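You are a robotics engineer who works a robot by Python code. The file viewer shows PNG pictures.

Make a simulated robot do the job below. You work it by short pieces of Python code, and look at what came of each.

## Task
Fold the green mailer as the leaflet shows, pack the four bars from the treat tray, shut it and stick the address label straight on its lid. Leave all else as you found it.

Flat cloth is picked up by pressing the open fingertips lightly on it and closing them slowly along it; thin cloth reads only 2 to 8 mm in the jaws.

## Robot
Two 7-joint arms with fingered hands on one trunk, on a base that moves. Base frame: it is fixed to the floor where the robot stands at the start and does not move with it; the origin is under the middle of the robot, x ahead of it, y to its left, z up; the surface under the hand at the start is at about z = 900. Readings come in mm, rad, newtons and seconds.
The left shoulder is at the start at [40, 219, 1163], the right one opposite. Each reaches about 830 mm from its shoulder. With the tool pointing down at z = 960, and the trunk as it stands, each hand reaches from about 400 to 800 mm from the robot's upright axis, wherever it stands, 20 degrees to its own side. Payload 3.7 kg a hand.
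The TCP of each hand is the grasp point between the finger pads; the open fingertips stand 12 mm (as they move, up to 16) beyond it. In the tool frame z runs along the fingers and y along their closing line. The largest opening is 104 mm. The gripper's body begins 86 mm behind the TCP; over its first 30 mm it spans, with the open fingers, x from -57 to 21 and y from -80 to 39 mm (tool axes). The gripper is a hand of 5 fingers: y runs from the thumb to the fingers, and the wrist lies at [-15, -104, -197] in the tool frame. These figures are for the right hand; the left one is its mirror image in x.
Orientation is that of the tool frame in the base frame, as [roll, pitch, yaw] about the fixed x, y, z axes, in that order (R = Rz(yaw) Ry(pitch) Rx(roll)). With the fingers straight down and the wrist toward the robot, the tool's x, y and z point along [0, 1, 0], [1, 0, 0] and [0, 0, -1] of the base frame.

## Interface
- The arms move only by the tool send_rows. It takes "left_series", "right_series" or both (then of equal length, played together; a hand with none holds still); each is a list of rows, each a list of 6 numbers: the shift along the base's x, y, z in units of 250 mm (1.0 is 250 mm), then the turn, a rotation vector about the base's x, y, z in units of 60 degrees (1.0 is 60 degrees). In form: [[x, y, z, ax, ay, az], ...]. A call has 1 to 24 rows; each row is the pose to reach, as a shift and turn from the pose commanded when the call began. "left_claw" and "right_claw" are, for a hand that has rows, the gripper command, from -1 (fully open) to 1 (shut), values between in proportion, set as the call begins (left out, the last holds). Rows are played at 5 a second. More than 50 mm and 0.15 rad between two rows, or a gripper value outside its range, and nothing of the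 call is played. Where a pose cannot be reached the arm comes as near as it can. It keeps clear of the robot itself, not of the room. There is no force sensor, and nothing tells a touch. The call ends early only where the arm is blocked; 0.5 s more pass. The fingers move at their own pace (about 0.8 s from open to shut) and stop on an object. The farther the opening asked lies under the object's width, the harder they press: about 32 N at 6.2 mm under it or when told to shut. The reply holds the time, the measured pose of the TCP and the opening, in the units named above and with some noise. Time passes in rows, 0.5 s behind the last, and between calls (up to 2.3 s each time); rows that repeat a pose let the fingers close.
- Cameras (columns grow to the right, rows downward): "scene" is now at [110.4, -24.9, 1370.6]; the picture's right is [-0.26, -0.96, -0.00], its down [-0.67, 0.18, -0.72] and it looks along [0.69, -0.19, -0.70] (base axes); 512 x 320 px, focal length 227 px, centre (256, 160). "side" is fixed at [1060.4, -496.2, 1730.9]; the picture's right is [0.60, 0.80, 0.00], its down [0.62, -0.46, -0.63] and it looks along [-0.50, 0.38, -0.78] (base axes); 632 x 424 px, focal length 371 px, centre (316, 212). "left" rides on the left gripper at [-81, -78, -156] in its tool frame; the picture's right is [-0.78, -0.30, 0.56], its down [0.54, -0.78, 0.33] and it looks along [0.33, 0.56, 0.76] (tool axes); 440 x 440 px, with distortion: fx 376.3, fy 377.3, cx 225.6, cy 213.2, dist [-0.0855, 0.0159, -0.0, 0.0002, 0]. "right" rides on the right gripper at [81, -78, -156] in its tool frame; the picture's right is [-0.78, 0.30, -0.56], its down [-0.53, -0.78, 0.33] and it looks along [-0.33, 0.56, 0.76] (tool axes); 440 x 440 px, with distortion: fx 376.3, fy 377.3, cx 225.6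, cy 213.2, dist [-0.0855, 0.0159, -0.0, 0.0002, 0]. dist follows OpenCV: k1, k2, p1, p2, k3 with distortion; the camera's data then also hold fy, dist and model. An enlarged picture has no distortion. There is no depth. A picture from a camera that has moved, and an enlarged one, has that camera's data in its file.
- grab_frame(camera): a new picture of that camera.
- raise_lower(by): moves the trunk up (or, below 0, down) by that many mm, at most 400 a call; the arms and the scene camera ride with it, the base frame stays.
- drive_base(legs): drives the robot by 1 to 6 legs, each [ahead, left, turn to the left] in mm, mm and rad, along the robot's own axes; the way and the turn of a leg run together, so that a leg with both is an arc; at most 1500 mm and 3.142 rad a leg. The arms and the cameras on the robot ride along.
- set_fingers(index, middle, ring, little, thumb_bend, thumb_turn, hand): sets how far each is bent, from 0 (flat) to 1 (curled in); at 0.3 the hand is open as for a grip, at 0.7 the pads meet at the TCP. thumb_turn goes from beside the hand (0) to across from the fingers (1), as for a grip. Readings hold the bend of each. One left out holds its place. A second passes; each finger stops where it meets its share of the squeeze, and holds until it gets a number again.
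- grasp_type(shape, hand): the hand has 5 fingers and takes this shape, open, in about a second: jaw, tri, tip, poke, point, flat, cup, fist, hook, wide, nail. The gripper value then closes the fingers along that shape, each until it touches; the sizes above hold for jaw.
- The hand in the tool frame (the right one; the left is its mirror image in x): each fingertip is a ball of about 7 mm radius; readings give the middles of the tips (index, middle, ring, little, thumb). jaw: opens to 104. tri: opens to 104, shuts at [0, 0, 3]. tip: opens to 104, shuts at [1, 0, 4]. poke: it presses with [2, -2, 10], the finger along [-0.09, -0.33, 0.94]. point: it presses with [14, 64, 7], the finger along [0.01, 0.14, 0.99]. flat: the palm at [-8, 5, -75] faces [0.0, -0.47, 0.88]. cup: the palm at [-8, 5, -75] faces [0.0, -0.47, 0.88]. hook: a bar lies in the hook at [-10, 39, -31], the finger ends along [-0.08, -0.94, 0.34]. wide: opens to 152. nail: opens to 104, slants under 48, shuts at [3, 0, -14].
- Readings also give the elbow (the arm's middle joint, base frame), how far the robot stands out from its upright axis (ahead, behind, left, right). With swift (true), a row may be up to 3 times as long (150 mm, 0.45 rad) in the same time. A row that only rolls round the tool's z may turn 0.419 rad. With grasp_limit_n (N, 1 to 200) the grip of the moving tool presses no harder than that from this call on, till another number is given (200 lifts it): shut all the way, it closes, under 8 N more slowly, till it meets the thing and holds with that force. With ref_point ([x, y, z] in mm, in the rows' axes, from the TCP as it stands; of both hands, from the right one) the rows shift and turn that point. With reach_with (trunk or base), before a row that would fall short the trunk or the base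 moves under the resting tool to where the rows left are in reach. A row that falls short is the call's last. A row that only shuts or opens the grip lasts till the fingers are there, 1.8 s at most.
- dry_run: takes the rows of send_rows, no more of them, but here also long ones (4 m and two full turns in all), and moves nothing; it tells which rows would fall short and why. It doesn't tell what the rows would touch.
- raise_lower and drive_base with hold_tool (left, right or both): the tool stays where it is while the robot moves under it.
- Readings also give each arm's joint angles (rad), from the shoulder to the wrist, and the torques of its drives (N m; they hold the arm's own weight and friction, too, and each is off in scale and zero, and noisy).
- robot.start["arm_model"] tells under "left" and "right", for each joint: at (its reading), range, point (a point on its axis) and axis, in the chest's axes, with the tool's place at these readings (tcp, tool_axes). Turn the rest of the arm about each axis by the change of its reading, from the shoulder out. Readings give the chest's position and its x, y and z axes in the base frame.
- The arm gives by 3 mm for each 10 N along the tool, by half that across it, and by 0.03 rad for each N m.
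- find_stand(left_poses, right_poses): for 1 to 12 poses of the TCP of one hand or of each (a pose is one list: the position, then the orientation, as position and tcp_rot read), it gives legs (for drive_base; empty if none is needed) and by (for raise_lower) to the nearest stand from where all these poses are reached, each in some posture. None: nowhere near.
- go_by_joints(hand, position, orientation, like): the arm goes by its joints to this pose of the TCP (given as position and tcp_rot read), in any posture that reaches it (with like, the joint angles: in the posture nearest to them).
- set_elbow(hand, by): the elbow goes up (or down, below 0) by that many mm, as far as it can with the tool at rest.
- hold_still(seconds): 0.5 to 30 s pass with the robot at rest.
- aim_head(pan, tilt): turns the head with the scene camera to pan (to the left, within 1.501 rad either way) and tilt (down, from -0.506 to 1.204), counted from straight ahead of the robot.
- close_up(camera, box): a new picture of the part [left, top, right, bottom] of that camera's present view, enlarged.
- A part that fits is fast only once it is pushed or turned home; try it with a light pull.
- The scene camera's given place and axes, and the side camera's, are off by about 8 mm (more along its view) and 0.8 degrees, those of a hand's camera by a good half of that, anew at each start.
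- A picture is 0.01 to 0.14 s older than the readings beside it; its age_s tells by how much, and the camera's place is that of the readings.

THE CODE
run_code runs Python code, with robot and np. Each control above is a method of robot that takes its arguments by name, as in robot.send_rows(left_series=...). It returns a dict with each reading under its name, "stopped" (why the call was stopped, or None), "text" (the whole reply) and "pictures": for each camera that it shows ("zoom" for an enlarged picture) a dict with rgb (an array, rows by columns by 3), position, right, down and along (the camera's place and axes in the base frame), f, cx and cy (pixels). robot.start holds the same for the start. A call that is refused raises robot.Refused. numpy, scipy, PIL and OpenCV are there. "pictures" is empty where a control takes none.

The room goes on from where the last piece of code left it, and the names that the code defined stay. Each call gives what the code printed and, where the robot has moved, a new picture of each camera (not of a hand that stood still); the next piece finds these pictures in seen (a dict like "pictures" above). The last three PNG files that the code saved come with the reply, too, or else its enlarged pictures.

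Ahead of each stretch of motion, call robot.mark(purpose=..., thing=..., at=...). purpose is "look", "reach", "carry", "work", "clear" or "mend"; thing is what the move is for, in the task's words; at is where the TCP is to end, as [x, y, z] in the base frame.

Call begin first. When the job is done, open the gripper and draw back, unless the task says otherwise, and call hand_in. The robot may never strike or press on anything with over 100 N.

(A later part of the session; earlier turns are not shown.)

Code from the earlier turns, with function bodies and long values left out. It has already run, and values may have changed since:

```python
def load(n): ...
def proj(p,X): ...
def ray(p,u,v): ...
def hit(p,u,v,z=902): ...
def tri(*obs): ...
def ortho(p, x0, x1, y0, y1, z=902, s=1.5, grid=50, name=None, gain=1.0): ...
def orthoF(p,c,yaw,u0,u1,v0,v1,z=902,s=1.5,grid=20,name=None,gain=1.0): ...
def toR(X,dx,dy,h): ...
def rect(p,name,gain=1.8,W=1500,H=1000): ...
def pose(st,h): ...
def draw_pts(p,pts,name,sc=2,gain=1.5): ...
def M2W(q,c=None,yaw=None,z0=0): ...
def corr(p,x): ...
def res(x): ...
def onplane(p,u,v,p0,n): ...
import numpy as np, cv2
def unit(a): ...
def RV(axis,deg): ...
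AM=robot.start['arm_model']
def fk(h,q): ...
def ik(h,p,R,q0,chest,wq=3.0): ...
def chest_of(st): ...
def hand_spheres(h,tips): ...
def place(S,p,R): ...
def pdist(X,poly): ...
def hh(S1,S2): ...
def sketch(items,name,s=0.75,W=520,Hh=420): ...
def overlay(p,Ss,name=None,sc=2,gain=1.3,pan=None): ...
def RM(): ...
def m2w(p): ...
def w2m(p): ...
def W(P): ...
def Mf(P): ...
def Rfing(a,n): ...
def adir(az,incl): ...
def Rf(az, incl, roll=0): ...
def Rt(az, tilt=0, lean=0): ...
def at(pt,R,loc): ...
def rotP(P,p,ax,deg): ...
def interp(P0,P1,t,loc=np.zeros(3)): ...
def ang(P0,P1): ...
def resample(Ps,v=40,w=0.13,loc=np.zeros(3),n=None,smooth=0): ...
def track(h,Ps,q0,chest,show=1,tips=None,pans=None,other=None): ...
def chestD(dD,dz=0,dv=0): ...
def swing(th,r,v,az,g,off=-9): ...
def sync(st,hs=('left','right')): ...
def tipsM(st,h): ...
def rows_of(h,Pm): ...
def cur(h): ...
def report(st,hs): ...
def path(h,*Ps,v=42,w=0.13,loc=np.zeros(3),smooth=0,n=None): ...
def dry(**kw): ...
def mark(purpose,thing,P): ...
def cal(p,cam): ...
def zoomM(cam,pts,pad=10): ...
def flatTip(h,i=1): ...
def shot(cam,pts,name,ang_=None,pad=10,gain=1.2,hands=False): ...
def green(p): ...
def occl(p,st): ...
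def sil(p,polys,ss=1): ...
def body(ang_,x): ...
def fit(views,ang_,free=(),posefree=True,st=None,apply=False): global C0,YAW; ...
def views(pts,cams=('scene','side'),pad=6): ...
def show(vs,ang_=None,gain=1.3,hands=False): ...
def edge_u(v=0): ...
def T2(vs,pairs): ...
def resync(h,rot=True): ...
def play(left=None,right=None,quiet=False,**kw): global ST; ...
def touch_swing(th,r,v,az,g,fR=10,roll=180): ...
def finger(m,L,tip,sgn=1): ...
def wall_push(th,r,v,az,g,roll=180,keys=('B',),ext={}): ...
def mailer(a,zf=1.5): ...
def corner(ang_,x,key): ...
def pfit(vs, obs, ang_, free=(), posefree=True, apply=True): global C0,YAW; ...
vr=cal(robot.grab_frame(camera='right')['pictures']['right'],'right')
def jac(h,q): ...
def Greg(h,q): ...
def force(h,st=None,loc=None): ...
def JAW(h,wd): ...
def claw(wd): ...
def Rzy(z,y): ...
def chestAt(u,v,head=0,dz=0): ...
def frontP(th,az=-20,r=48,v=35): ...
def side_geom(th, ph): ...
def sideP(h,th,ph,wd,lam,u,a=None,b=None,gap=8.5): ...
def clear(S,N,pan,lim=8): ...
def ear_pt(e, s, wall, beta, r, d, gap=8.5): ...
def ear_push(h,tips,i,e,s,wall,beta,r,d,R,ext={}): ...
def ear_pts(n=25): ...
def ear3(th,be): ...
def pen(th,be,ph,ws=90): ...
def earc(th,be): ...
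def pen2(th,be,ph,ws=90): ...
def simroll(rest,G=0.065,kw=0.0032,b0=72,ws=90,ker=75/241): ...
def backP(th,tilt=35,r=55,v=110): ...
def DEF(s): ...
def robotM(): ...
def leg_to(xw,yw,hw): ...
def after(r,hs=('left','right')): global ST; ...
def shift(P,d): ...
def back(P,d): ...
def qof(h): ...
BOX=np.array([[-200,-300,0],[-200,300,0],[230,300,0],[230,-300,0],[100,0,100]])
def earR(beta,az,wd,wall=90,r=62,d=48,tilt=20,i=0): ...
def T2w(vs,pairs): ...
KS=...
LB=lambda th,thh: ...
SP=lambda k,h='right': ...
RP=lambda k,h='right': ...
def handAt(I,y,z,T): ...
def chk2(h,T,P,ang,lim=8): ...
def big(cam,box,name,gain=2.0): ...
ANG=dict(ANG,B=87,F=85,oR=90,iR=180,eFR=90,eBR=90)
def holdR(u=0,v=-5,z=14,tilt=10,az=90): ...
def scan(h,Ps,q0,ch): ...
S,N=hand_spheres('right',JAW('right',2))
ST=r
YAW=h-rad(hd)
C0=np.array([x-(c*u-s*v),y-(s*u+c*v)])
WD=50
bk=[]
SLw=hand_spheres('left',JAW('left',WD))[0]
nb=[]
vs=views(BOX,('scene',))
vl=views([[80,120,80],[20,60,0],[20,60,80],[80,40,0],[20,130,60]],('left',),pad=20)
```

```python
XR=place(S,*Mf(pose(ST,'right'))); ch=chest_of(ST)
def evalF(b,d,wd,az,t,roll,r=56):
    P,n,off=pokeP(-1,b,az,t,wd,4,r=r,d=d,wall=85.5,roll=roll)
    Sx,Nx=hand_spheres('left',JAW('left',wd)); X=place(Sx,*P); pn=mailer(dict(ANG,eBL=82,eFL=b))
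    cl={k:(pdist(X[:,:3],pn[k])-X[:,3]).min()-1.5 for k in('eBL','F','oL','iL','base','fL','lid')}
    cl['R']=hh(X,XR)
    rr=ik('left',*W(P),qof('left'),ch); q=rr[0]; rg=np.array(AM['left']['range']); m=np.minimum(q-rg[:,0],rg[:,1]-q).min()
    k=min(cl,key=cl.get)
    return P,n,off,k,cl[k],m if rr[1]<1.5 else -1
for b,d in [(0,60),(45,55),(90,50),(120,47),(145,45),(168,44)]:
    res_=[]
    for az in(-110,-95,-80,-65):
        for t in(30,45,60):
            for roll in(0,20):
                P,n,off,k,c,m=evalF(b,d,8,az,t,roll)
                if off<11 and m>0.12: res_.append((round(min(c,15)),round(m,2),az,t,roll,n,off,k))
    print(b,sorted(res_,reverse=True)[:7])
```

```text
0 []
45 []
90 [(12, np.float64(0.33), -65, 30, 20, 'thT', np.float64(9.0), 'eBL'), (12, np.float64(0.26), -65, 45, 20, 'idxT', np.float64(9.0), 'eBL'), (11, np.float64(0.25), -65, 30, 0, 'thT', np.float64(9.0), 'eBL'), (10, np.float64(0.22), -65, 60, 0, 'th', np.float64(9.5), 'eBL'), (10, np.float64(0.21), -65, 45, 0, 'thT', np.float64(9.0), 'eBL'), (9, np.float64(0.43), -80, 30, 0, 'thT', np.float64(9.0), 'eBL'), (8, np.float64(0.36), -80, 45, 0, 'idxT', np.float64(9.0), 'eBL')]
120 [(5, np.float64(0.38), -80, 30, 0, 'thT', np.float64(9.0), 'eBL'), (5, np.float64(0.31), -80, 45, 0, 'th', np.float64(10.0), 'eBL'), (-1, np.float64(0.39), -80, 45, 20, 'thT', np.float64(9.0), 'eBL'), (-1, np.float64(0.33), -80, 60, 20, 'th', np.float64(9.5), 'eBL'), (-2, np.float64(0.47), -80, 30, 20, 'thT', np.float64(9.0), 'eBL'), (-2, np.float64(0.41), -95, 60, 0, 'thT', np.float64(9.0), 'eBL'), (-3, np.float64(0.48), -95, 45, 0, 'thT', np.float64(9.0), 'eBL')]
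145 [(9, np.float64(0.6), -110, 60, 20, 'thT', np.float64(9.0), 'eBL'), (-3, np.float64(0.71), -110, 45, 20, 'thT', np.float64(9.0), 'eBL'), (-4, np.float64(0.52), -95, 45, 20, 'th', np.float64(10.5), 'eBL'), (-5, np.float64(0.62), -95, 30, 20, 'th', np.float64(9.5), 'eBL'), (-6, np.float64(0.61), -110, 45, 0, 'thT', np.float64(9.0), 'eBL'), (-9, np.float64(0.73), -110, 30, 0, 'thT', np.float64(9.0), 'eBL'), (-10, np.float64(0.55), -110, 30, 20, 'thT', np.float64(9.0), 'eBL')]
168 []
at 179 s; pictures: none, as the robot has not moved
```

```python
WF=6
Sx,Nx=hand_spheres('left',JAW('left',WF)); rgL=np.array(AM['left']['range'])
def evalF2(b,d,az,t,roll,r=54):
    i=0 if b<100 else 4
    P,n,off=pokeP(-1,b,az,t,WF,i,r=r,d=d,wall=85.5,roll=roll)
    X=place(Sx,*P); pn=mailer(dict(ANG,eBL=82,eFL=b))
    f,er,al,no=earframe(-1,1,85.5,b); dd=pdist(X[:,:3],pn['eFL'])-X[:,3]; j=int(dd.argmin()); dc=(X[j,:3]-f)@al; rc=(X[j,:3]-f)@er
    cl={k:(pdist(X[:,:3],pn[k])-X[:,3]).min()-1.5 for k in('eBL','F','oL','iL','base','fL','lid')}
    cl['R']=hh(X,XR)
    rr=ik('left',*W(P),qof('left'),ch); q=rr[0]; m=np.minimum(q-rgL[:,0],rgL[:,1]-q).min()
    k=min(cl,key=cl.get)
    return P,n,off,k,cl[k],(m if rr[1]<1.5 else -1),dc,rc
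for b,d in [(0,50),(45,50),(90,48),(120,48),(145,48),(166,48)]:
    res_=[]
    for az in(-125,-110,-95,-80,-65,-50):
        for t in(20,35,50,65):
            for roll in(0,20):
                P,n,off,k,c,m,dc,rc=evalF2(b,d,az,t,roll)
                if off<24 and m>0.12 and 35<dc<74 and rc<72 and c>3: res_.append('%d/%d/%d:%s o%d d%d c%d m%.2f'%(az,t,roll,n,off,dc,c,m))
    print(b,res_)
```

```text
0 ['-65/20/0:idx o11 d63 c20 m0.17', '-50/20/20:mid o10 d71 c16 m0.15']
45 ['-110/20/0:idx o11 d64 c7 m0.74', '-110/35/0:idx o12 d62 c17 m0.74', '-110/50/0:idx o13 d60 c29 m0.58', '-110/65/0:idx o14 d57 c36 m0.47', '-95/20/0:idxT o8 d49 c8 m0.67', '-95/20/20:mid o10 d70 c11 m0.81', '-95/35/0:idx o8 d62 c17 m0.54', '-95/35/20:mid o9 d71 c20 m0.68', '-95/50/0:idx o10 d60 c29 m0.43', '-95/50/20:idx o11 d59 c30 m0.56', '-95/65/0:idx o12 d58 c37 m0.32', '-95/65/20:idx o13 d56 c37 m0.44', '-80/20/0:idxT o8 d49 c8 m0.44', '-80/20/20:idxT o8 d49 c11 m0.58', '-80/35/0:idxT o8 d49 c17 m0.34', '-80/35/20:idxT o8 d49 c20 m0.46', '-80/50/0:idxT o8 d49 c29 m0.25', '-80/50/20:idx o9 d59 c30 m0.36', '-80/65/0:idx o10 d58 c36 m0.19', '-80/65/20:idx o11 d57 c38 m0.28', '-65/20/0:idxT o8 d49 c8 m0.25', '-65/20/20:idxT o8 d49 c11 m0.37', '-65/35/0:idxT o8 d49 c17 m0.15', '-65/35/20:idxT o8 d49 c20 m0.26', '-65/50/20:idxT o8 d49 c30 m0.18', '-65/65/20:idx o10 d57 c37 m0.14', '-50/20/20:idxT o8 d49 c11 m0.21']
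90 ['-125/20/0:idxT o8 d47 c8 m0.30', '-125/35/0:idxT o8 d47 c8 m0.59', '-125/50/0:idxT o8 d47 c9 m0.60', '-125/65/0:idx o9 d57 c12 m0.57', '-125/65/20:idx o11 d55 c4 m0.43', '-110/20/0:idxT o8 d47 c9 m0.56', '-110/20/20:idxT o8 d47 c8 m0.56', '-110/35/0:idxT o8 d47 c17 m0.77', '-110/35/20:idxT o8 d47 c11 m0.77', '-110/50/0:idxT o8 d47 c17 m0.63', '-110/50/20:idxT o8 d47 c12 m0.76', '-110/65/0:idxT o8 d47 c18 m0.50', '-110/65/20:idx o9 d55 c13 m0.64', '-95/20/0:idxT o8 d47 c9 m0.65', '-95/20/20:idxT o8 d47 c13 m0.74', '-95/35/0:idxT o8 d47 c19 m0.54', '-95/35/20:idxT o8 d47 c20 m0.68', '-95/50/0:idxT o8 d47 c20 m0.43', '-95/50/20:idxT o8 d47 c19 m0.56', '-95/65/0:idxT o8 d47 c17 m0.35', '-95/65/20:idxT o8 d47 c19 m0.46', '-80/20/20:idxT o8 d47 c13 m0.56', '-80/35/0:idxT o8 d47 c12 m0.33', '-80/35/20:idxT o8 d47 c19 m0.45', '-80/50/0:idxT o8 d47 c10 m0.26', '-80/50/20:idxT o8 d47 c19 m0.36', '-80/65/0:idxT o8 d47 c8 m0.22', '-80/65/20:idxT o8 d47 c18 m0.30', '-65/50/20:idxT o8 d47 c9 m0.18', '-65/65/20:idxT o8 d47 c9 m0.17']
120 ['-80/20/0:thT o9 d48 c5 m0.44', '-80/35/0:thT o9 d48 c5 m0.36', '-80/65/0:th o13 d35 c5 m0.29', '-65/65/0:th o17 d36 c10 m0.22', '-50/65/0:th o20 d38 c10 m0.18']
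145 ['-125/50/20:idxT o11 d68 c7 m0.44', '-125/65/0:thT o9 d48 c7 m0.61', '-125/65/20:idxT o13 d68 c22 m0.57', '-110/65/20:thT o9 d48 c12 m0.56', '-95/65/0:th o15 d35 c4 m0.36', '-80/65/0:th o19 d37 c8 m0.26', '-65/65/0:th o21 d40 c15 m0.20']
166 ['-125/50/20:thT o9 d48 c7 m0.57', '-110/65/0:th o17 d35 c7 m0.43', '-95/65/0:th o20 d37 c7 m0.32']
at 179 s; pictures: none, as the robot has not moved
```

```python
FK=[(0,50,-70,20,5),(20,50,-75,27,8),(45,48,-85,38,10),(70,46,-95,48,12),(95,44,-105,57,14),(120,42,-114,64,15),(145,42,-120,64,16),(166,43,-125,60,18)]
fk_=[]
for b,d,az,t,roll in FK:
    i=0 if b<130 else 4
    P,n,off=pokeP(-1,b,az,t,WF,0,r=56,d=d+(0 if b<130 else 8),wall=85.5,roll=roll); fk_.append(P)
    X=place(Sx,*P); f,er,al,no=earframe(-1,1,85.5,b); pn=mailer(dict(ANG,eBL=82,eFL=b)); j=int((pdist(X[:,:3],pn['eFL'])-X[:,3]).argmin())
    print(b,np.round(P[0]),n,off,'d',round((X[j,:3]-f)@al),'r',round((X[j,:3]-f)@er),chk('left',WF,P,dict(ANG,eBL=82,eFL=b),10),round(hh(X,XR)))
out=[cur('left'),(np.array([28,92,60.]),handR(-56,42,0)),(np.array([12,135,62.]),handR(-64,38,0)),(np.array([-15,185,64.]),handR(-74,30,5)),(np.array([-55,222,62.]),handR(-78,24,8)),(np.array([-92,214,58.]),handR(-74,21,6)),shift(fk_[0],[-7,6,0])]
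rowsO=resample(out,v=32,w=0.12,smooth=1)
for P in rowsO: print(np.round(P[0]),chk('left',WF,P,dict(ANG,eBL=82),10))
rowsF=resample([rowsO[-1]]+fk_,v=16,w=0.12)
print(len(rowsO),len(rowsF)); margins('left',rowsO+rowsF,qof('left'),ch); print(leaf_clear('left',rowsO))
```

```text
0 [-109.  174.   51.] mid 14.0 d 78 r 48 ['eFL:mid -0'] 160
20 [-86. 176.  54.] idx 9.5 d 63 r 64 ['eFL:idx -0'] 151
45 [-66. 168.  56.] idxT 8.5 d 48 r 56 ['eFL:idxT -0'] 134
70 [-51. 154.  59.] idxT 8.5 d 46 r 56 ['eFL:idxT -0'] 115
95 [-45. 136.  60.] idxT 8.0 d 44 r 56 ['eFL:idxT -0'] 95
120 [-47. 119.  61.] idxT 8.5 d 42 r 56 ['eFL:idxT -0', 'eBL:ring 6'] 75
145 [-50.  97.  61.] idxT 8.5 d 50 r 56 ['F:th 9', 'eFL:idxT -0', 'eBL:lit 5'] 52
166 [-59.  87.  59.] th 13.5 d 14 r 65 ['F:th 3', 'eFL:th -0'] 46
[26. 98. 60.] ['eBL:mid -9']
[ 15. 127.  62.] ['eBL:idx -6']
[  4. 150.  63.] ['eBL:thT 9']
[ -8. 171.  63.] []
[-23. 193.  64.] []
[-46. 213.  62.] []
[-73. 218.  60.] ['eFL:thT 8']
[-99. 204.  56.] ['eFL:idxT -2']
[-116.  180.   51.] ['eFL:mid 8']
9 13
left 0.31(j4) 0.33(j4) 0.37(j4) 0.44(j4) 0.50(j4) 0.55(j4) 0.50(j4) 0.37(j4) 0.25(j4) 0.27(j4) 0.33(j4) 0.37(j4) 0.42(j4) 0.46(j4) 0.50(j4) 0.53(j4) 0.56(j4) 0.58(j4) 0.60(j4) 0.61(j4) 0.64(j4) 0.63(j6)
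[328, 298, 274, 254, 236, 225, 236, 264, 297]
at 179 s; pictures: none, as the robot has not moved
```

```python
FK=[(0,50,-70,20,5),(20,50,-75,27,8),(45,48,-85,38,10),(70,46,-95,48,12),(95,44,-105,55,14),(120,42,-116,59,15),(145,50,-128,58,18),(166,52,-140,55,22)]
fk_=[]
for b,d,az,t,roll in FK:
    P,n,off=pokeP(-1,b,az,t,WF,0,r=56,d=d,wall=85.5,roll=roll); fk_.append(P)
    X=place(Sx,*P); f,er,al,no=earframe(-1,1,85.5,b); pn=mailer(dict(ANG,eBL=82,eFL=b)); j=int((pdist(X[:,:3],pn['eFL'])-X[:,3]).argmin())
    print(b,np.round(P[0]),n,off,'d',round((X[j,:3]-f)@al),'r',round((X[j,:3]-f)@er),chk('left',WF,P,dict(ANG,eBL=82,eFL=b),10),round(hh(X,XR)))
out=[cur('left'),(np.array([28,92,60.]),handR(-56,42,0)),(np.array([12,135,62.]),handR(-64,38,0)),(np.array([-15,188,66.]),handR(-74,30,5)),(np.array([-60,228,68.]),handR(-78,24,8)),(np.array([-106,222,64.]),handR(-76,21,6)),(np.array([-121,196,55.]),handR(-72,20,5)),shift(fk_[0],[-8,4,0])]
rowsO=resample(out,v=30,w=0.12,smooth=1)
for P in rowsO[3:]: print(np.round(P[0]),chk('left',WF,P,dict(ANG,eBL=82),12))
rowsF=resample([rowsO[-1]]+fk_,v=16,w=0.12)
margins('left',rowsO+rowsF,qof('left'),ch)
mark('reach','green mailer (front-left ear)',rowsO[-1])
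play(left=rowsO,left_claw=claw(WF))
ANG['eBL']=82
vs=views(BOX,('scene',)); vr=views([[80,120,80],[-80,120,80],[0,150,0],[80,120,0],[-80,190,0]],('right',),pad=10)
show6([vs[0],vr[0]],ANG,[0,0,0,0,0,0],gain=2.0,keys=['eBL','B','F','eFL','base','oR'])
```

```text
0 [-109.  174.   51.] mid 14.0 d 78 r 48 ['eFL:mid -0'] 160
20 [-86. 176.  54.] idx 9.5 d 63 r 64 ['eFL:idx -0'] 151
45 [-66. 168.  56.] idxT 8.5 d 48 r 56 ['eFL:idxT -0'] 134
70 [-51. 154.  59.] idxT 8.5 d 46 r 56 ['eFL:idxT -0'] 115
95 [-45. 136.  60.] idxT 8.0 d 44 r 56 ['eFL:idxT -0'] 95
120 [-46. 119.  60.] idxT 8.5 d 42 r 56 ['eFL:idxT -0', 'eBL:ring 3'] 76
145 [-48.  97.  59.] idxT 8.5 d 50 r 56 ['eFL:idxT -0', 'eBL:lit 6'] 52
166 [-60.  84.  57.] idxT 8.5 d 52 r 56 ['F:thT 9', 'eFL:idxT -0'] 36
[ -7. 172.  65.] []
[-22. 194.  66.] []
[-44. 214.  67.] []
[-68. 227.  67.] []
[-97. 223.  65.] []
[-116.  205.   58.] []
[-117.  178.   51.] ['eFL:mid 8']
left 0.31(j4) 0.32(j4) 0.37(j4) 0.43(j4) 0.50(j4) 0.53(j4) 0.54(j4) 0.45(j4) 0.34(j4) 0.24(j4) 0.27(j4) 0.33(j4) 0.37(j4) 0.41(j4) 0.45(j4) 0.49(j4) 0.53(j4) 0.57(j4) 0.61(j4) 0.65(j4) 0.65(j6) 0.59(j6) 0.54(j6) 0.48(j6) 0.43(j6)
left tcp [-117.4  177.7   51.4] dev [-0.5  0.2  0. ] rot [-0.3  0.  -0.2] w 6.0 q [-0.77  0.89  0.44  2.27  1.77 -0.32  0.42] elb [-565.  403.  114.]
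   tips [[-106.3, 175.1, 56.3], [-106.6, 180.0, 41.4], [-109.9, 189.9, 26.3], [-110.6, 206.2, 17.5], [-128.0, 171.1, 50.2]] bend [0.67, 0.68, 0.68, 0.68, 0.67, 1.0]
Traceback (most recent call last):
  File "code156", line 15, in <module>
    vs=views(BOX,('scene',)); vr=views([[80,120,80],[-80,120,80],[0,150,0],[80,120,0],[-80,190,0]],('right',),pad=10)
                                 ~~~~~^^^^^^^^^^^^^^^^^^^^^^^^^^^^^^^^^^^^^^^^^^^^^^^^^^^^^^^^^^^^^^^^^^^^^^^^^^^^^^^
  File "code15", line 9, in corr
    q['position']=np.array(p['position'])+A@x[:3]
                  ~~~~~~~~~~~~~~~~~~~~~~~^~~~~~~~
ValueError: operands could not be broadcast together with shapes (3,) (3,4)
at 181 s; pictures: scene, left, side, 506_zoom.png
```

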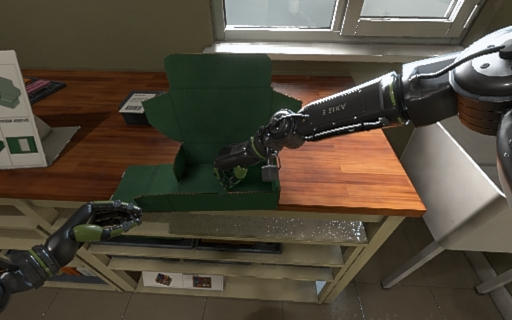

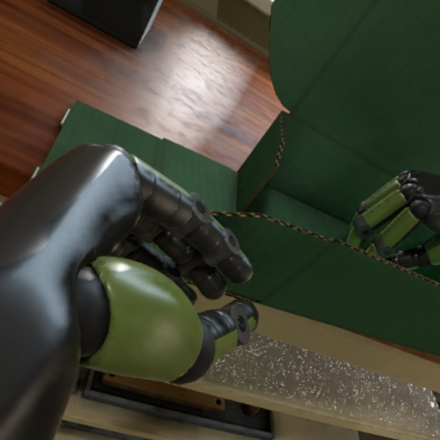

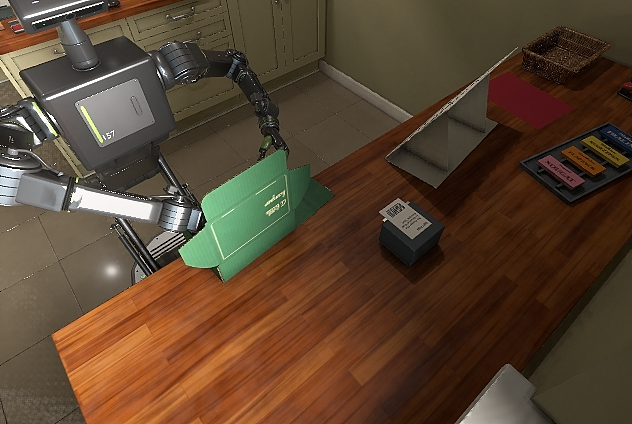

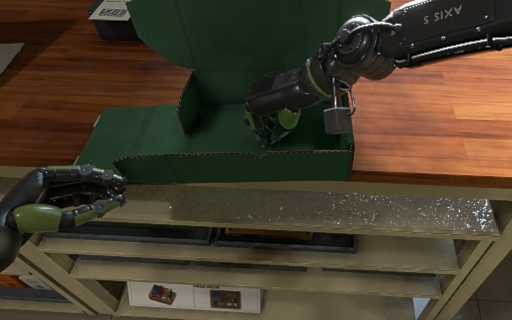

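```python
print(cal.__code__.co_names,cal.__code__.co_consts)
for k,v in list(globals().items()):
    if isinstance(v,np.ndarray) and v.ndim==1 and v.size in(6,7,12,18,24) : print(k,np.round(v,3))
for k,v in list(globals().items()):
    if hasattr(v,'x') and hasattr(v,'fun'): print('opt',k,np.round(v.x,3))
vs=views(BOX,('scene',)); vl=views([[80,120,80],[-80,120,80],[0,150,0],[80,120,0]],('left',),pad=20)
ANG['eBL']=100
show6([vs[0],vl[0]],ANG,[0,0,0,0,0,0],gain=2.0,keys=['eBL','B','F','eFL','base','oR'])
```

```text
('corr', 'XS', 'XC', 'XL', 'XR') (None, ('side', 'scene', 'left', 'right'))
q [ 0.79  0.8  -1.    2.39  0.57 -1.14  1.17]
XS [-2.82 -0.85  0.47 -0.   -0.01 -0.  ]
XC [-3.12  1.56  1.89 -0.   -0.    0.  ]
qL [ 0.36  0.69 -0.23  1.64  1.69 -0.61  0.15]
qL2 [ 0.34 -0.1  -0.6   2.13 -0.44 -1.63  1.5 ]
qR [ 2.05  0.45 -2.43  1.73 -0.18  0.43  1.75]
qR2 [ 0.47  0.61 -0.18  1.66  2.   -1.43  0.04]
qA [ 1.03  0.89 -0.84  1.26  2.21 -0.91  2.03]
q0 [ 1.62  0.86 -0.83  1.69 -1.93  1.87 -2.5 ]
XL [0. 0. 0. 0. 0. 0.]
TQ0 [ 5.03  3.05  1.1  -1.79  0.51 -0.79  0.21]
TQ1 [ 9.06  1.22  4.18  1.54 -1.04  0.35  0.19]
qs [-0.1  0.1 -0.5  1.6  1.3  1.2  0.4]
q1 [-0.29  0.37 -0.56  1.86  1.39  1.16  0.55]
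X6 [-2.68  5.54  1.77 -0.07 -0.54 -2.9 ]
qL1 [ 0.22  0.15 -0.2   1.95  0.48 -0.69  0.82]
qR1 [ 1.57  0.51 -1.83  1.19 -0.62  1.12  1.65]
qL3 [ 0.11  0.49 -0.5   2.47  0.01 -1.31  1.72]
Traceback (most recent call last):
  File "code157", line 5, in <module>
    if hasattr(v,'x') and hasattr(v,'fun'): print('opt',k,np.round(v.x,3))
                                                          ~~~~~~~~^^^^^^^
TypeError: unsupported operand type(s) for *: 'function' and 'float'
at 181 s; pictures: none, as the robot has not moved
```

```python
HRS=XR.copy(); XR=np.zeros(6)
from scipy.optimize import OptimizeResult
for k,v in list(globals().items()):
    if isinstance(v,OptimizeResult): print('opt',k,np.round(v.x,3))
vs=views(BOX,('scene',)); vl=views([[80,120,80],[-80,120,80],[0,150,0],[80,120,0]],('left',),pad=20)
ANG['eBL']=100
show6([vs[0],vl[0]],ANG,[0,0,0,0,0,0],gain=2.0,keys=['eBL','B','F','eFL','base','oR'])
```

```text
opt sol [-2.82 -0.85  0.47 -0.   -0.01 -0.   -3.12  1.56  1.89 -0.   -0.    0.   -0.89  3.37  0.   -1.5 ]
at 181 s; pictures: o1.png, o2.png
```

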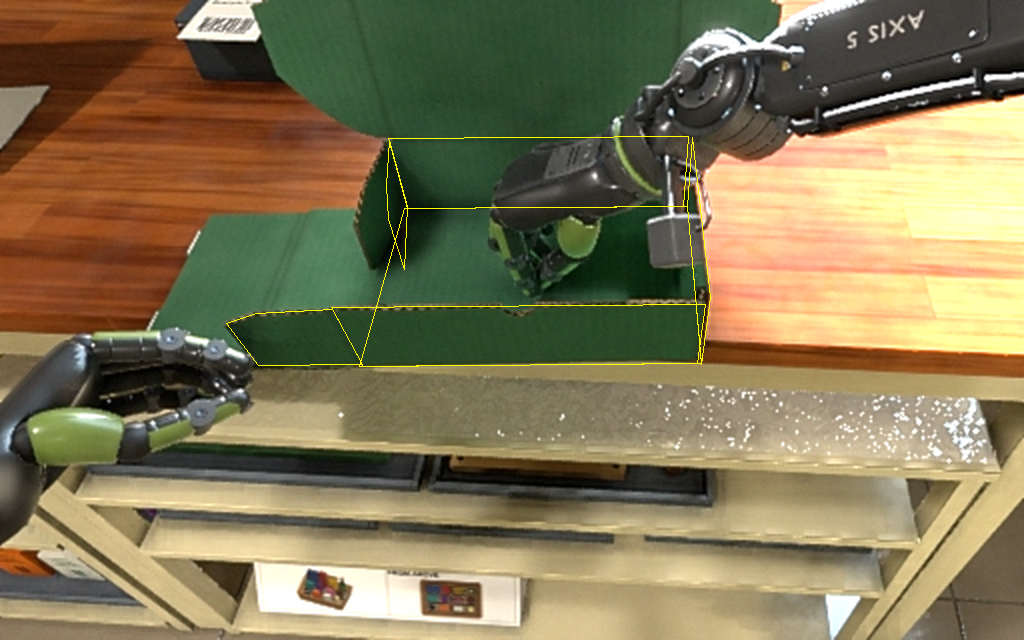

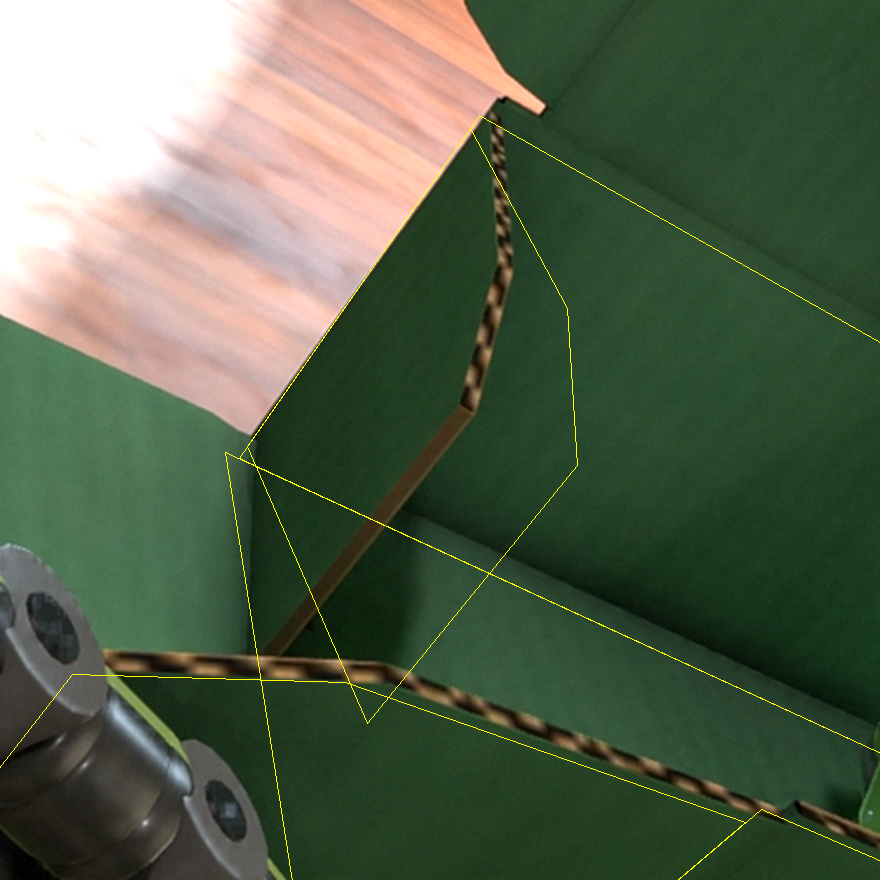

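```python
ANG['eBL']=82
P,n,off=pokeP(-1,170,-142,55,WF,0,r=56,d=52,wall=85.5,roll=22); fk_[-1]=P
print(n,off,chk('left',WF,P,dict(ANG,eFL=170),10))
rowsF=resample([cur('left')]+fk_,v=16,w=0.12)
mark('work','green mailer (front-left ear)',rowsF[-1])
play(left=rowsF); force('left'); report(ST,['right'])
ANG['eFL']=167
vs=views(BOX,('scene',)); vr=views([[80,120,80],[-80,120,80],[0,150,0],[80,120,0],[-80,40,0],[-80,40,80]],('right',),pad=10)
show6([vs[0],vr[0]],ANG,[0,0,0,0,0,0],gain=2.0,keys=['eBL','B','F','eFL','base','oR'])
```

```text
idxT 8.5 ['F:thT 6', 'eFL:idxT -0']
left tcp [-63.2  84.5  57. ] dev [-0.5  1.9 -0.1] rot [-0.3  0.2  0.1] w 4.9 q [ 0.78  0.73 -0.55  1.54  1.94 -1.57 -0.49] elb [-261.  346.  104.]
   tips [[-67.6, 73.5, 58.6], [-53.9, 75.1, 50.1], [-37.6, 81.0, 44.1], [-19.6, 84.2, 47.0], [-69.2, 94.5, 52.4]] bend [0.68, 0.68, 0.68, 0.68, 0.68, 1.0]
left pushes with [-2.7  2.4 -0.3] dtau [-0.55 -0.11 -0.14 -0.93  0.13 -0.97  0.22]
right tcp [-6.4 -3.2 13.7] dev [-2.4  0.8  5.2] rot [0.1 0.3 0.4] w 0.0 q [ 1.92  0.19 -2.32  1.53 -0.2   0.31  2.  ] elb [-151. -340.  357.]
   tips [[-12.5, 2.6, 9.8], [3.3, -0.2, 10.7], [21.1, -4.8, 13.7], [36.2, -6.4, 26.5], [-5.5, -1.1, 15.0]] bend [0.7, 0.71, 0.71, 0.71, 0.75, 1.0]
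at 185 s; pictures: scene, left, side, o1.png, o2.png
```

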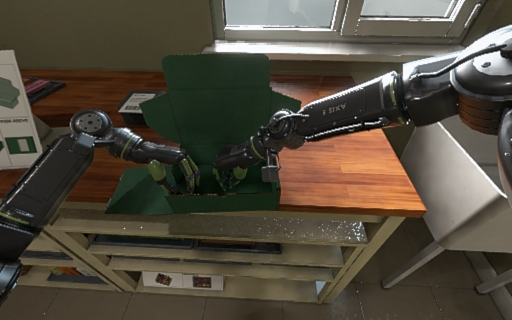

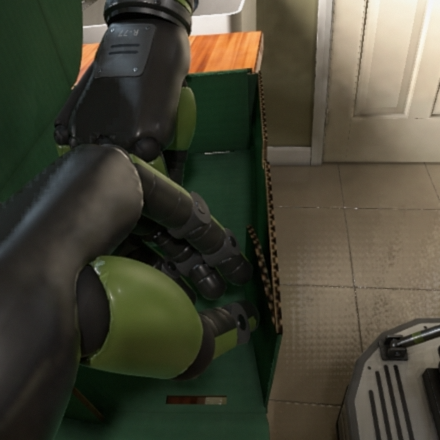

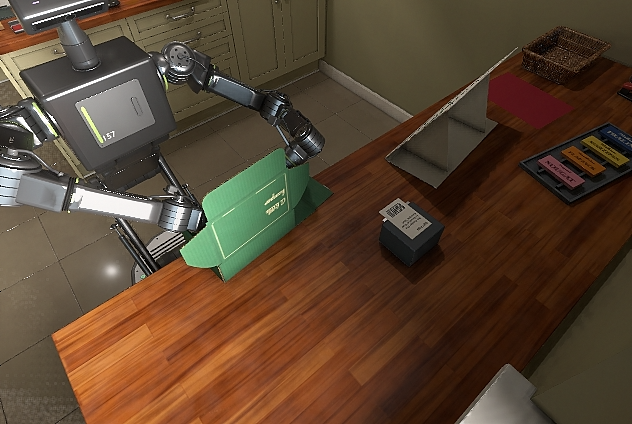

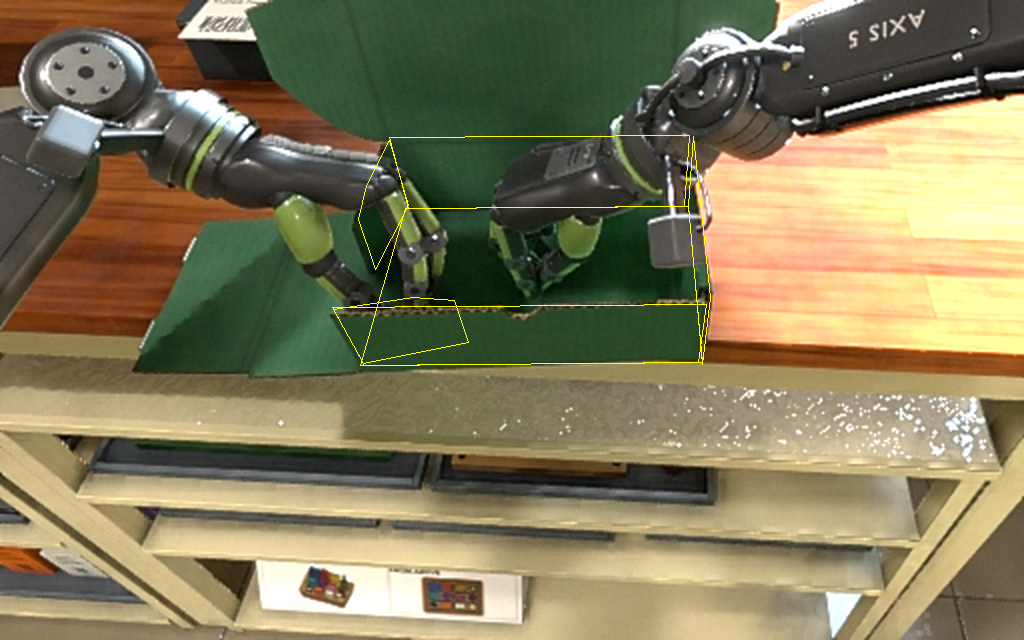

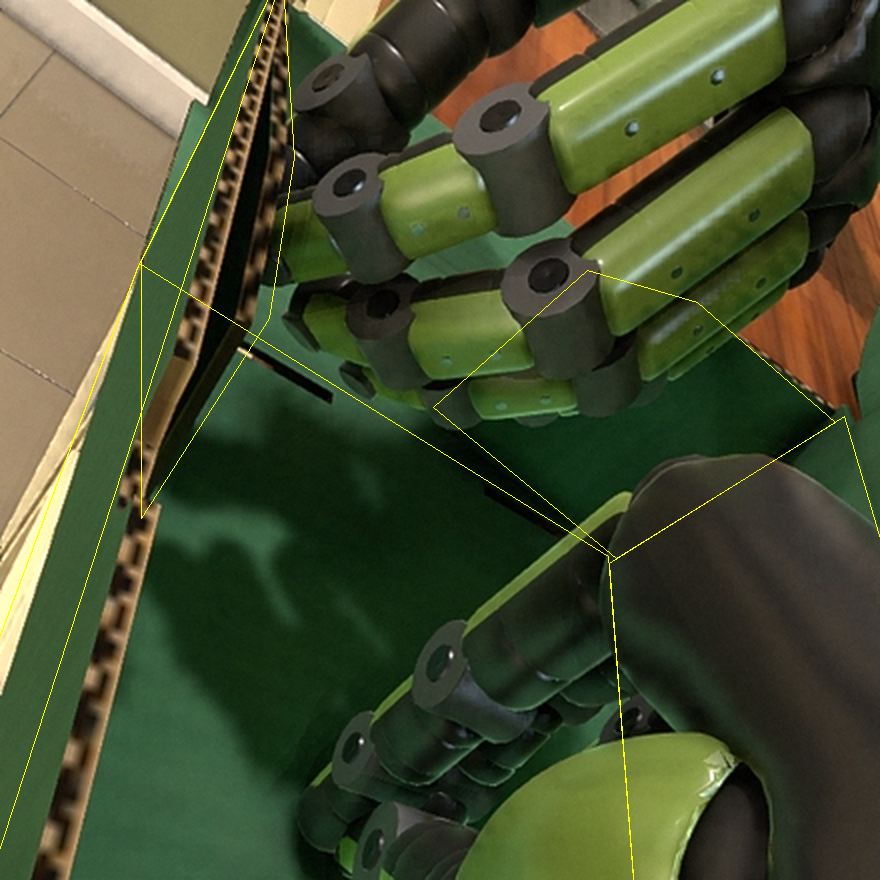

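```python
obs=[(0,('iL',3),(135,371)),(0,('iL',2),(203,222)),(0,('oL',3),(249,377)),(0,('base',0),(706,361)),(0,('F',2),(331,312)),(0,('F',1),(704,299))]
a=pfit(vs,obs,ANG,free=('F',)); print(a, C0, np.degrees(YAW),[round(float(edge_u(v))) for v in(-120,0,120,200,280)])
report(ST,['left','right'])
ch=chest_of(ST)
sd=[sideP('left',*k)[0] for k in KS[:6]]
app=shift(sd[0],[-45,0,-8])
ret=[cur('left')]+[shift(pokeP(-1,b,az,t,WF,0,r=r_,d=d,wall=86,roll=ro)[0],[0,0,0]) for b,d,az,t,ro,r_ in [(145,50,-128,56,18,58),(118,44,-114,55,15,62),(92,44,-102,50,12,68)]]+[(np.array([-60,185,88.]),handR(-90,38,8))]
ret=resample(ret,v=30,w=0.13)
qa=margins('left',ret,qof('left'),ch); print(np.round(qa,2))
qc=ik('left',*W(app),[-0.3,0.3,-0.4,1.8,1.3,1.2,0.4],ch); print(np.round(qc[0],2),qc[1]); qc=qc[0]
for t in np.linspace(0,1,11):
    q=qa*(1-t)+qc*t; P=fkM('left',q,ch); print(round(t,1),np.round(P[0]),np.round(P[1][:,2],2),np.round(q,2),chk('left',66,P,dict(ANG,eFL=82),20))
```

```text
shift [-1.15  2.24  1.72] {'F': 86.7} res [0.7 2.4 0.6 1.9 0.3 1.3]
C0 [ 459.4 -309.7] yaw 9.07
{'B': 88, 'eBR': 90, 'fR': 6, 'F': 86.7, 'eFR': 90, 'eFL': 167, 'oR': 90, 'iR': 180, 'lid': 3, 'eBL': 82} [ 459.4  -309.67] 9.070161571586985 [-58, -47, -35, -28, -20]
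left tcp [-59.6  84.1  57. ] dev [-0.4  2.  -0.1] rot [-0.3  0.2  0.1] w 4.9 q [ 0.78  0.73 -0.55  1.54  1.94 -1.57 -0.49] elb [-250.  351.  104.]
   tips [[-64.2, 73.3, 58.6], [-50.6, 74.4, 50.1], [-34.1, 79.8, 44.1], [-15.9, 82.5, 47.0], [-65.3, 94.2, 52.4]] bend [0.68, 0.68, 0.68, 0.68, 0.68, 1.0]
right tcp [-5.4 -5.2 13.7] dev [-2.3  0.9  5.2] rot [0.1 0.3 0.4] w 0.0 q [ 1.92  0.19 -2.32  1.53 -0.2   0.31  2.  ] elb [-160. -337.  357.]
   tips [[-11.4, 0.7, 9.8], [4.4, -2.6, 10.7], [22.1, -7.7, 13.7], [37.0, -9.7, 26.5], [-4.5, -3.3, 15.0]] bend [0.7, 0.71, 0.71, 0.71, 0.75, 1.0]
left 0.53(j6) 0.63(j6) 0.72(j6) 0.72(j4) 0.65(j4) 0.60(j4) 0.55(j4) 0.51(j4) 0.49(j4) 0.47(j4)
[-0.24  1.2   0.22  2.05  1.86 -0.72  0.34]
[-0.41  0.29 -0.39  1.89  1.35  1.25  0.54] 0.0006101753343586419
0.0 [-60. 185.  88.] [-0.   -0.79 -0.62] [-0.24  1.2   0.22  2.05  1.86 -0.72  0.34] []
0.1 [-36. 185.  76.] [ 0.15 -0.85 -0.5 ] [-0.25  1.11  0.16  2.03  1.81 -0.52  0.36] []
0.2 [-17. 190.  64.] [ 0.31 -0.87 -0.39] [-0.27  1.02  0.1   2.02  1.76 -0.33  0.38] []
0.3 [ -5. 196.  51.] [ 0.45 -0.85 -0.27] [-0.29  0.93  0.04  2.    1.71 -0.13  0.4 ] ['iL:litT 14', 'table:litT 17']
0.4 [  1. 204.  39.] [ 0.59 -0.8  -0.15] [-0.31  0.84 -0.02  1.98  1.66  0.07  0.42] ['oL:thT 19', 'iL:palm -4', 'table:lit -0']
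0.5 [ -1. 212.  26.] [ 0.7  -0.71 -0.04] [-0.32  0.75 -0.08  1.97  1.61  0.26  0.44] ['oL:th 6', 'sL:th 6', 'iL:palm -13', 'table:lit -20']
0.6 [-10. 219.  14.] [ 0.8  -0.59  0.06] [-0.34  0.66 -0.14  1.95  1.56  0.46  0.46] ['oL:th -7', 'sL:th -7', 'iL:palm -14', 'table:lit -37']
0.7 [-26. 224.   3.] [ 0.88 -0.46  0.15] [-0.36  0.56 -0.21  1.94  1.51  0.66  0.48] ['oL:thT -6', 'sL:th -5', 'iL:idx -6', 'table:lit -46']
0.8 [-49. 227.  -7.] [ 0.93 -0.31  0.22] [-0.38  0.47 -0.27  1.92  1.46  0.85  0.5 ] ['oL:thT 1', 'sL:th 6', 'iL:idx -9', 'table:ringT -1']
0.9 [-78. 226. -15.] [ 0.95 -0.14  0.29] [-0.39  0.38 -0.33  1.91  1.41  1.05  0.52] ['oL:thT 5', 'sL:thT 13', 'iL:idxT 0']
1.0 [-112.  222.  -20.] [0.94 0.03 0.34] [-0.41  0.29 -0.39  1.89  1.35  1.25  0.54] []
at 185 s; pictures: none, as the robot has not moved
```

```python
DEF('''
def joint_path(h,qa,qb,pts,ch,n=14,wq=(1,1,1,1,2,4,2)):
    """TCP follows the polyline pts (M frame); joints stay near the straight joint path"""
    from scipy.interpolate import PchipInterpolator
    pts=np.array(pts,float); s=np.r_[0,np.cumsum(np.linalg.norm(np.diff(pts,axis=0),axis=1))]; cv=PchipInterpolator(s/s[-1],pts)
    rg=np.array(AM[h]['range']); out=[];qs=[]
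    for t in np.linspace(0,1,n+1)[1:]:
        ql=qa*(1-t)+qb*t
        f=lambda q: np.r_[(fkM(h,q,ch)[0]-cv(t)),(q-ql)*np.array(wq)*5]
        q=least_squares(f,np.clip(ql,rg[:,0]+.13,rg[:,1]-.13),bounds=(rg[:,0]+.12,rg[:,1]-.12)).x; qs.append(q); out.append(fkM(h,q,ch))
    return out,np.array(qs)
''')
Pa=ret[-1]
tr,qs_=joint_path('left',qa,qc,[Pa[0],[-95,208,78],[-125,222,45],[-130,225,5],app[0]],ch,n=14)
pv=Pa
for P,q in zip(tr,qs_):
    print(np.round(P[0]),np.round(P[1][:,2],2),np.round(q,2),round(ang(pv,P),2) if callable(ang) else '',chk('left',66,P,dict(ANG,eFL=82),16)); pv=P
tr[-1]=app
dry(left=(ret+tr)[:24])
```

```text
[-70. 192.  87.] [ 0.13 -0.85 -0.52] [-0.47  1.09  0.4   2.12  1.85 -0.59  0.36] 0.18 []
[-80. 199.  84.] [ 0.29 -0.89 -0.35] [-0.59  0.91  0.46  2.19  1.82 -0.45  0.37] 0.25 []
[-89. 204.  81.] [-0.   -0.33 -0.94] [-0.01  1.93 -0.26  2.24  1.76 -0.34  0.37] 0.97 []
[-97. 209.  77.] [ 0.04 -0.33 -0.94] [ 0.03  2.01 -0.39  2.29  1.72 -0.2   0.39] 0.04 []
[-106.  213.   71.] [ 0.08 -0.35 -0.93] [ 0.05  2.06 -0.5   2.32  1.68 -0.05  0.41] 0.05 []
[-115.  217.   62.] [ 0.11 -0.39 -0.91] [ 0.04  2.09 -0.61  2.34  1.64  0.1   0.43] 0.06 []
[-122.  220.   53.] [ 0.79 -0.61  0.05] [-0.83  0.5   0.19  2.34  1.61  0.28  0.46] 1.57 []
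[-125.  222.   43.] [ 0.84 -0.53  0.09] [-0.82  0.48  0.09  2.32  1.56  0.42  0.47] 0.1 []
[-127.  223.   32.] [ 0.88 -0.45  0.13] [-0.79  0.47 -0.    2.28  1.52  0.56  0.48] 0.1 []
[-129.  224.   20.] [ 0.91 -0.37  0.16] [-0.74  0.45 -0.1   2.23  1.48  0.7   0.5 ] 0.1 []
[-130.  225.    8.] [ 0.94 -0.28  0.2 ] [-0.69  0.43 -0.19  2.17  1.44  0.84  0.51] 0.1 []
[-128.  225.   -2.] [ 0.95 -0.18  0.24] [-0.61  0.39 -0.27  2.1   1.41  0.98  0.52] 0.11 []
[-122.  224.  -11.] [ 0.95 -0.08  0.29] [-0.52  0.34 -0.34  2.    1.38  1.11  0.53] 0.11 []
[-112.  222.  -20.] [0.94 0.03 0.34] [-0.41  0.29 -0.39  1.89  1.35  1.25  0.54] 0.12 []
left hand would fall short: row 19, 20, 21, 22, 23, 24 (row 19: the arm would meet the robot's body; short by 4.0 mm and 0.035 rad; another posture of the arm reaches the last pose; with reach_with the robot looks for a place from which the rows are in reach)
left fingertips at the last pose, as now bent (base frame): [[312.0, -98.0, 887.0], [318.0, -97.0, 871.0], [321.0, -98.0, 853.0], [314.0, -97.0, 836.0], [317.0, -118.0, 882.0]]
at 185 s; pictures: scene, side
```

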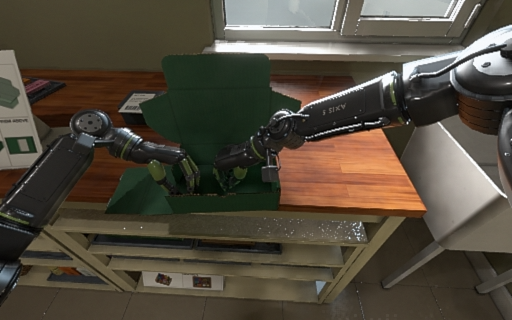

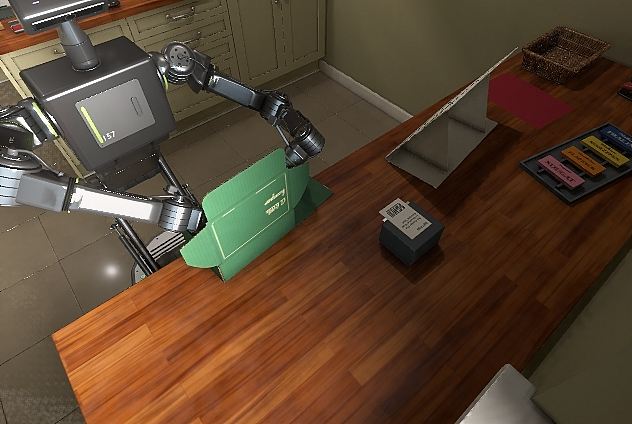

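```python
DEF('''
def joint_path(h,qa,qb,pts,ch,n=14,wq=(1,1,1,1,2,4,2),ts=None):
    """TCP follows the polyline pts (M frame); joints stay near the straight joint path"""
    from scipy.interpolate import PchipInterpolator
    pts=np.array(pts,float); s=np.r_[0,np.cumsum(np.linalg.norm(np.diff(pts,axis=0),axis=1))]; cv=PchipInterpolator(s/s[-1] if ts is None else ts,pts)
    rg=np.array(AM[h]['range']); out=[];qs=[]; q=qa.copy()
    for t in np.linspace(0,1,n+1)[1:]:
        ql=qa*(1-t)+qb*t; qp=q.copy()
        f=lambda q: np.r_[(fkM(h,q,ch)[0]-cv(t)),(q-ql)*np.array(wq)*5,(q-qp-(qb-qa)/n)*5]
        q=least_squares(f,np.clip(qp,rg[:,0]+.13,rg[:,1]-.13),bounds=(rg[:,0]+.12,rg[:,1]-.12)).x; qs.append(q); out.append(fkM(h,q,ch))
    return out,np.array(qs)
''')
app=shift(sd[0],[-36,0,-8]); qc=ik('left',*W(app),qc,ch)[0]
tr,qs_=joint_path('left',qa,qc,[Pa[0],[-45,212,86],[-66,226,72],[-103,228,38],[-112,224,3],app[0]],ch,n=14,ts=[0,.25,.47,.68,.86,1])
pv=Pa
for P,q in zip(tr,qs_):
    print(np.round(P[0]),np.round(P[1][:,2],2),np.round(q,2),round(ang(pv,P),2),chk('left',66,P,dict(ANG,eFL=82),16)); pv=P
tr[-1]=app
dry(left=(ret+tr)[:24])
```

```text
[-52. 194.  88.] [ 0.11 -0.82 -0.56] [-0.35  1.17  0.3   2.07  1.84 -0.6   0.36] 0.13 []
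[-47. 202.  87.] [ 0.25 -0.86 -0.45] [-0.44  1.06  0.34  2.1   1.81 -0.45  0.37] 0.19 []
[-45. 209.  86.] [ 0.39 -0.86 -0.33] [-0.5   0.95  0.34  2.13  1.77 -0.31  0.39] 0.19 []
[-46. 215.  85.] [ 0.5  -0.84 -0.21] [-0.53  0.85  0.31  2.15  1.74 -0.16  0.4 ] 0.17 []
[-52. 221.  81.] [ 0.6  -0.79 -0.11] [-0.57  0.76  0.28  2.18  1.7  -0.02  0.42] 0.16 []
[-61. 225.  76.] [ 0.69 -0.72 -0.01] [-0.6   0.68  0.22  2.21  1.65  0.13  0.43] 0.15 []
[-70. 226.  69.] [ 0.76 -0.65  0.06] [-0.62  0.61  0.15  2.22  1.61  0.27  0.45] 0.13 ['iL:lit 15']
[-85. 227.  58.] [ 0.82 -0.56  0.12] [-0.66  0.55  0.08  2.23  1.57  0.41  0.46] 0.13 ['iL:lit 4']
[-99. 228.  45.] [ 0.87 -0.47  0.17] [-0.67  0.5  -0.    2.23  1.53  0.55  0.48] 0.12 ['iL:litT 2']
[-106.  228.   32.] [ 0.91 -0.37  0.21] [-0.65  0.46 -0.09  2.2   1.49  0.69  0.49] 0.11 ['iL:ringT -0']
[-110.  226.   17.] [ 0.93 -0.28  0.24] [-0.61  0.42 -0.18  2.15  1.45  0.83  0.5 ] 0.1 ['iL:midT 7']
[-112.  224.    4.] [ 0.95 -0.18  0.27] [-0.56  0.37 -0.26  2.08  1.42  0.96  0.51] 0.11 ['iL:midT 14']
[-110.  223.   -9.] [ 0.95 -0.07  0.3 ] [-0.48  0.33 -0.33  1.99  1.39  1.1   0.52] 0.11 []
[-103.  222.  -20.] [0.94 0.03 0.34] [-0.39  0.28 -0.38  1.88  1.37  1.23  0.53] 0.12 ['oL:thT 15']
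left hand would fall short: row 20, 21, 22, 23, 24 (row 20: the arm would meet the robot's body; short by 14.0 mm and 0.105 rad; another posture of the arm reaches the last pose; with reach_with the robot looks for a place from which the rows are in reach)
left fingertips at the last pose, as now bent (base frame): [[321.0, -96.0, 887.0], [327.0, -95.0, 871.0], [329.0, -96.0, 853.0], [323.0, -96.0, 836.0], [326.0, -116.0, 882.0]]
at 185 s; pictures: scene, side
```

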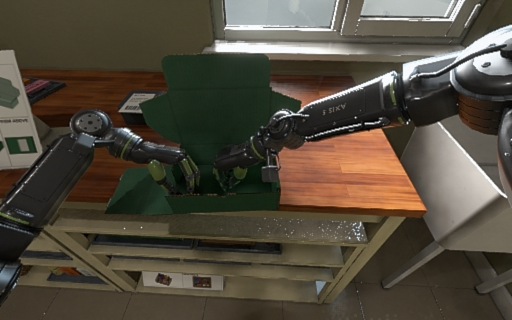

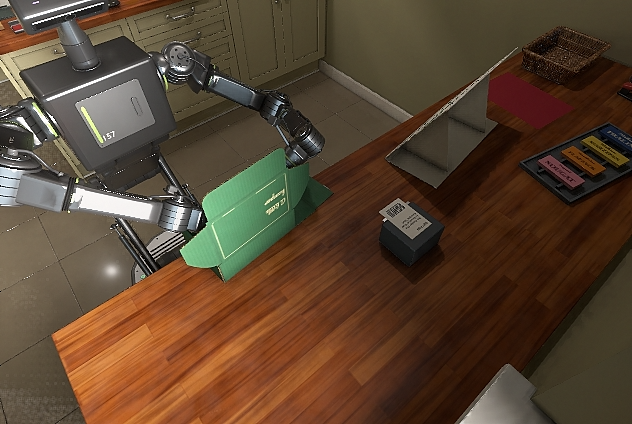

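```python
mark('reach','green mailer (left side flap)',app)
play(left=ret)
ANG['eFL']=82
vs=views(BOX,('scene',)); vr=views([[80,120,80],[-80,120,80],[0,150,0],[80,120,0],[-80,100,0]],('right',),pad=10)
show6([vs[0],vr[0]],ANG,[0,0,0,0,0,0],gain=2.0,keys=['eBL','B','F','eFL','base','oR','oL','iL'])
qa=qof('left'); ch=chest_of(ST)
tr,qs_=joint_path('left',qa,qc,[cur('left')[0],[-45,212,90],[-68,226,80],[-114,228,42],[-118,224,3],app[0]],ch,n=20,ts=[0,.25,.47,.68,.86,1])
pv=cur('left')
for P,q in zip(tr,qs_):
    print(np.round(P[0]),np.round(q,2),round(ang(pv,P),2),chk('left',66,P,ANG,14)); pv=P
tr[-1]=app
dry(left=tr)
```

```text
left tcp [-65.2 187.2  88.4] dev [-5.2  2.2  0.4] rot [-0.3  0.2  0.2] w 7.6 q [-0.44  1.35  0.32  2.06  2.04 -0.57  0.24] elb [-440.  466.  194.]
   tips [[-55.9, 179.5, 92.6], [-53.8, 188.5, 78.9], [-52.7, 203.0, 67.7], [-47.2, 220.4, 64.3], [-77.3, 185.4, 86.0]] bend [0.68, 0.68, 0.68, 0.68, 0.67, 1.0]
[-54. 191.  89.] [-0.43  1.29  0.29  2.06  2.01 -0.48  0.26] 0.11 []
[-49. 197.  90.] [-0.48  1.21  0.32  2.08  1.98 -0.4   0.27] 0.13 []
[-47. 203.  90.] [-0.52  1.13  0.33  2.11  1.95 -0.31  0.29] 0.13 []
[-45. 208.  90.] [-0.54  1.05  0.33  2.13  1.92 -0.22  0.3 ] 0.12 []
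[-45. 212.  90.] [-0.56  0.99  0.31  2.15  1.88 -0.12  0.32] 0.11 []
[-47. 216.  89.] [-0.57  0.92  0.28  2.17  1.84 -0.03  0.34] 0.11 []
[-51. 220.  87.] [-0.59  0.86  0.26  2.19  1.81  0.06  0.35] 0.11 []
[-58. 223.  85.] [-0.62  0.8   0.23  2.22  1.77  0.15  0.37] 0.1 []
[-65. 226.  81.] [-0.63  0.74  0.18  2.23  1.73  0.25  0.38] 0.1 []
[-73. 226.  77.] [-0.65  0.69  0.14  2.25  1.7   0.34  0.4 ] 0.09 []
[-86. 227.  69.] [-0.68  0.63  0.09  2.27  1.66  0.43  0.41] 0.1 []
[-100.  228.   59.] [-0.71  0.58  0.03  2.28  1.62  0.52  0.43] 0.09 ['iL:litT 10']
[-111.  228.   48.] [-0.72  0.54 -0.03  2.28  1.58  0.61  0.44] 0.09 []
[-115.  228.   38.] [-0.69  0.51 -0.09  2.25  1.54  0.7   0.46] 0.07 ['iL:ringT 11']
[-116.  227.   27.] [-0.66  0.48 -0.16  2.21  1.51  0.79  0.47] 0.07 ['iL:ringT 12']
[-117.  226.   15.] [-0.62  0.44 -0.22  2.16  1.48  0.88  0.48] 0.07 []
[-118.  224.    5.] [-0.58  0.4  -0.27  2.11  1.45  0.97  0.49] 0.07 []
[-116.  223.   -4.] [-0.52  0.36 -0.32  2.04  1.42  1.06  0.51] 0.08 []
[-111.  223.  -12.] [-0.46  0.32 -0.36  1.97  1.39  1.15  0.52] 0.08 []
[-103.  222.  -20.] [-0.38  0.28 -0.39  1.88  1.37  1.23  0.53] 0.08 []
every row is in reach
left fingertips at the last pose, as now bent (base frame): [[321.0, -95.0, 887.0], [327.0, -96.0, 871.0], [329.0, -97.0, 853.0], [323.0, -96.0, 836.0], [326.0, -116.0, 882.0]]
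at 187 s; pictures: scene, left, side, o1.png, o2.png
```

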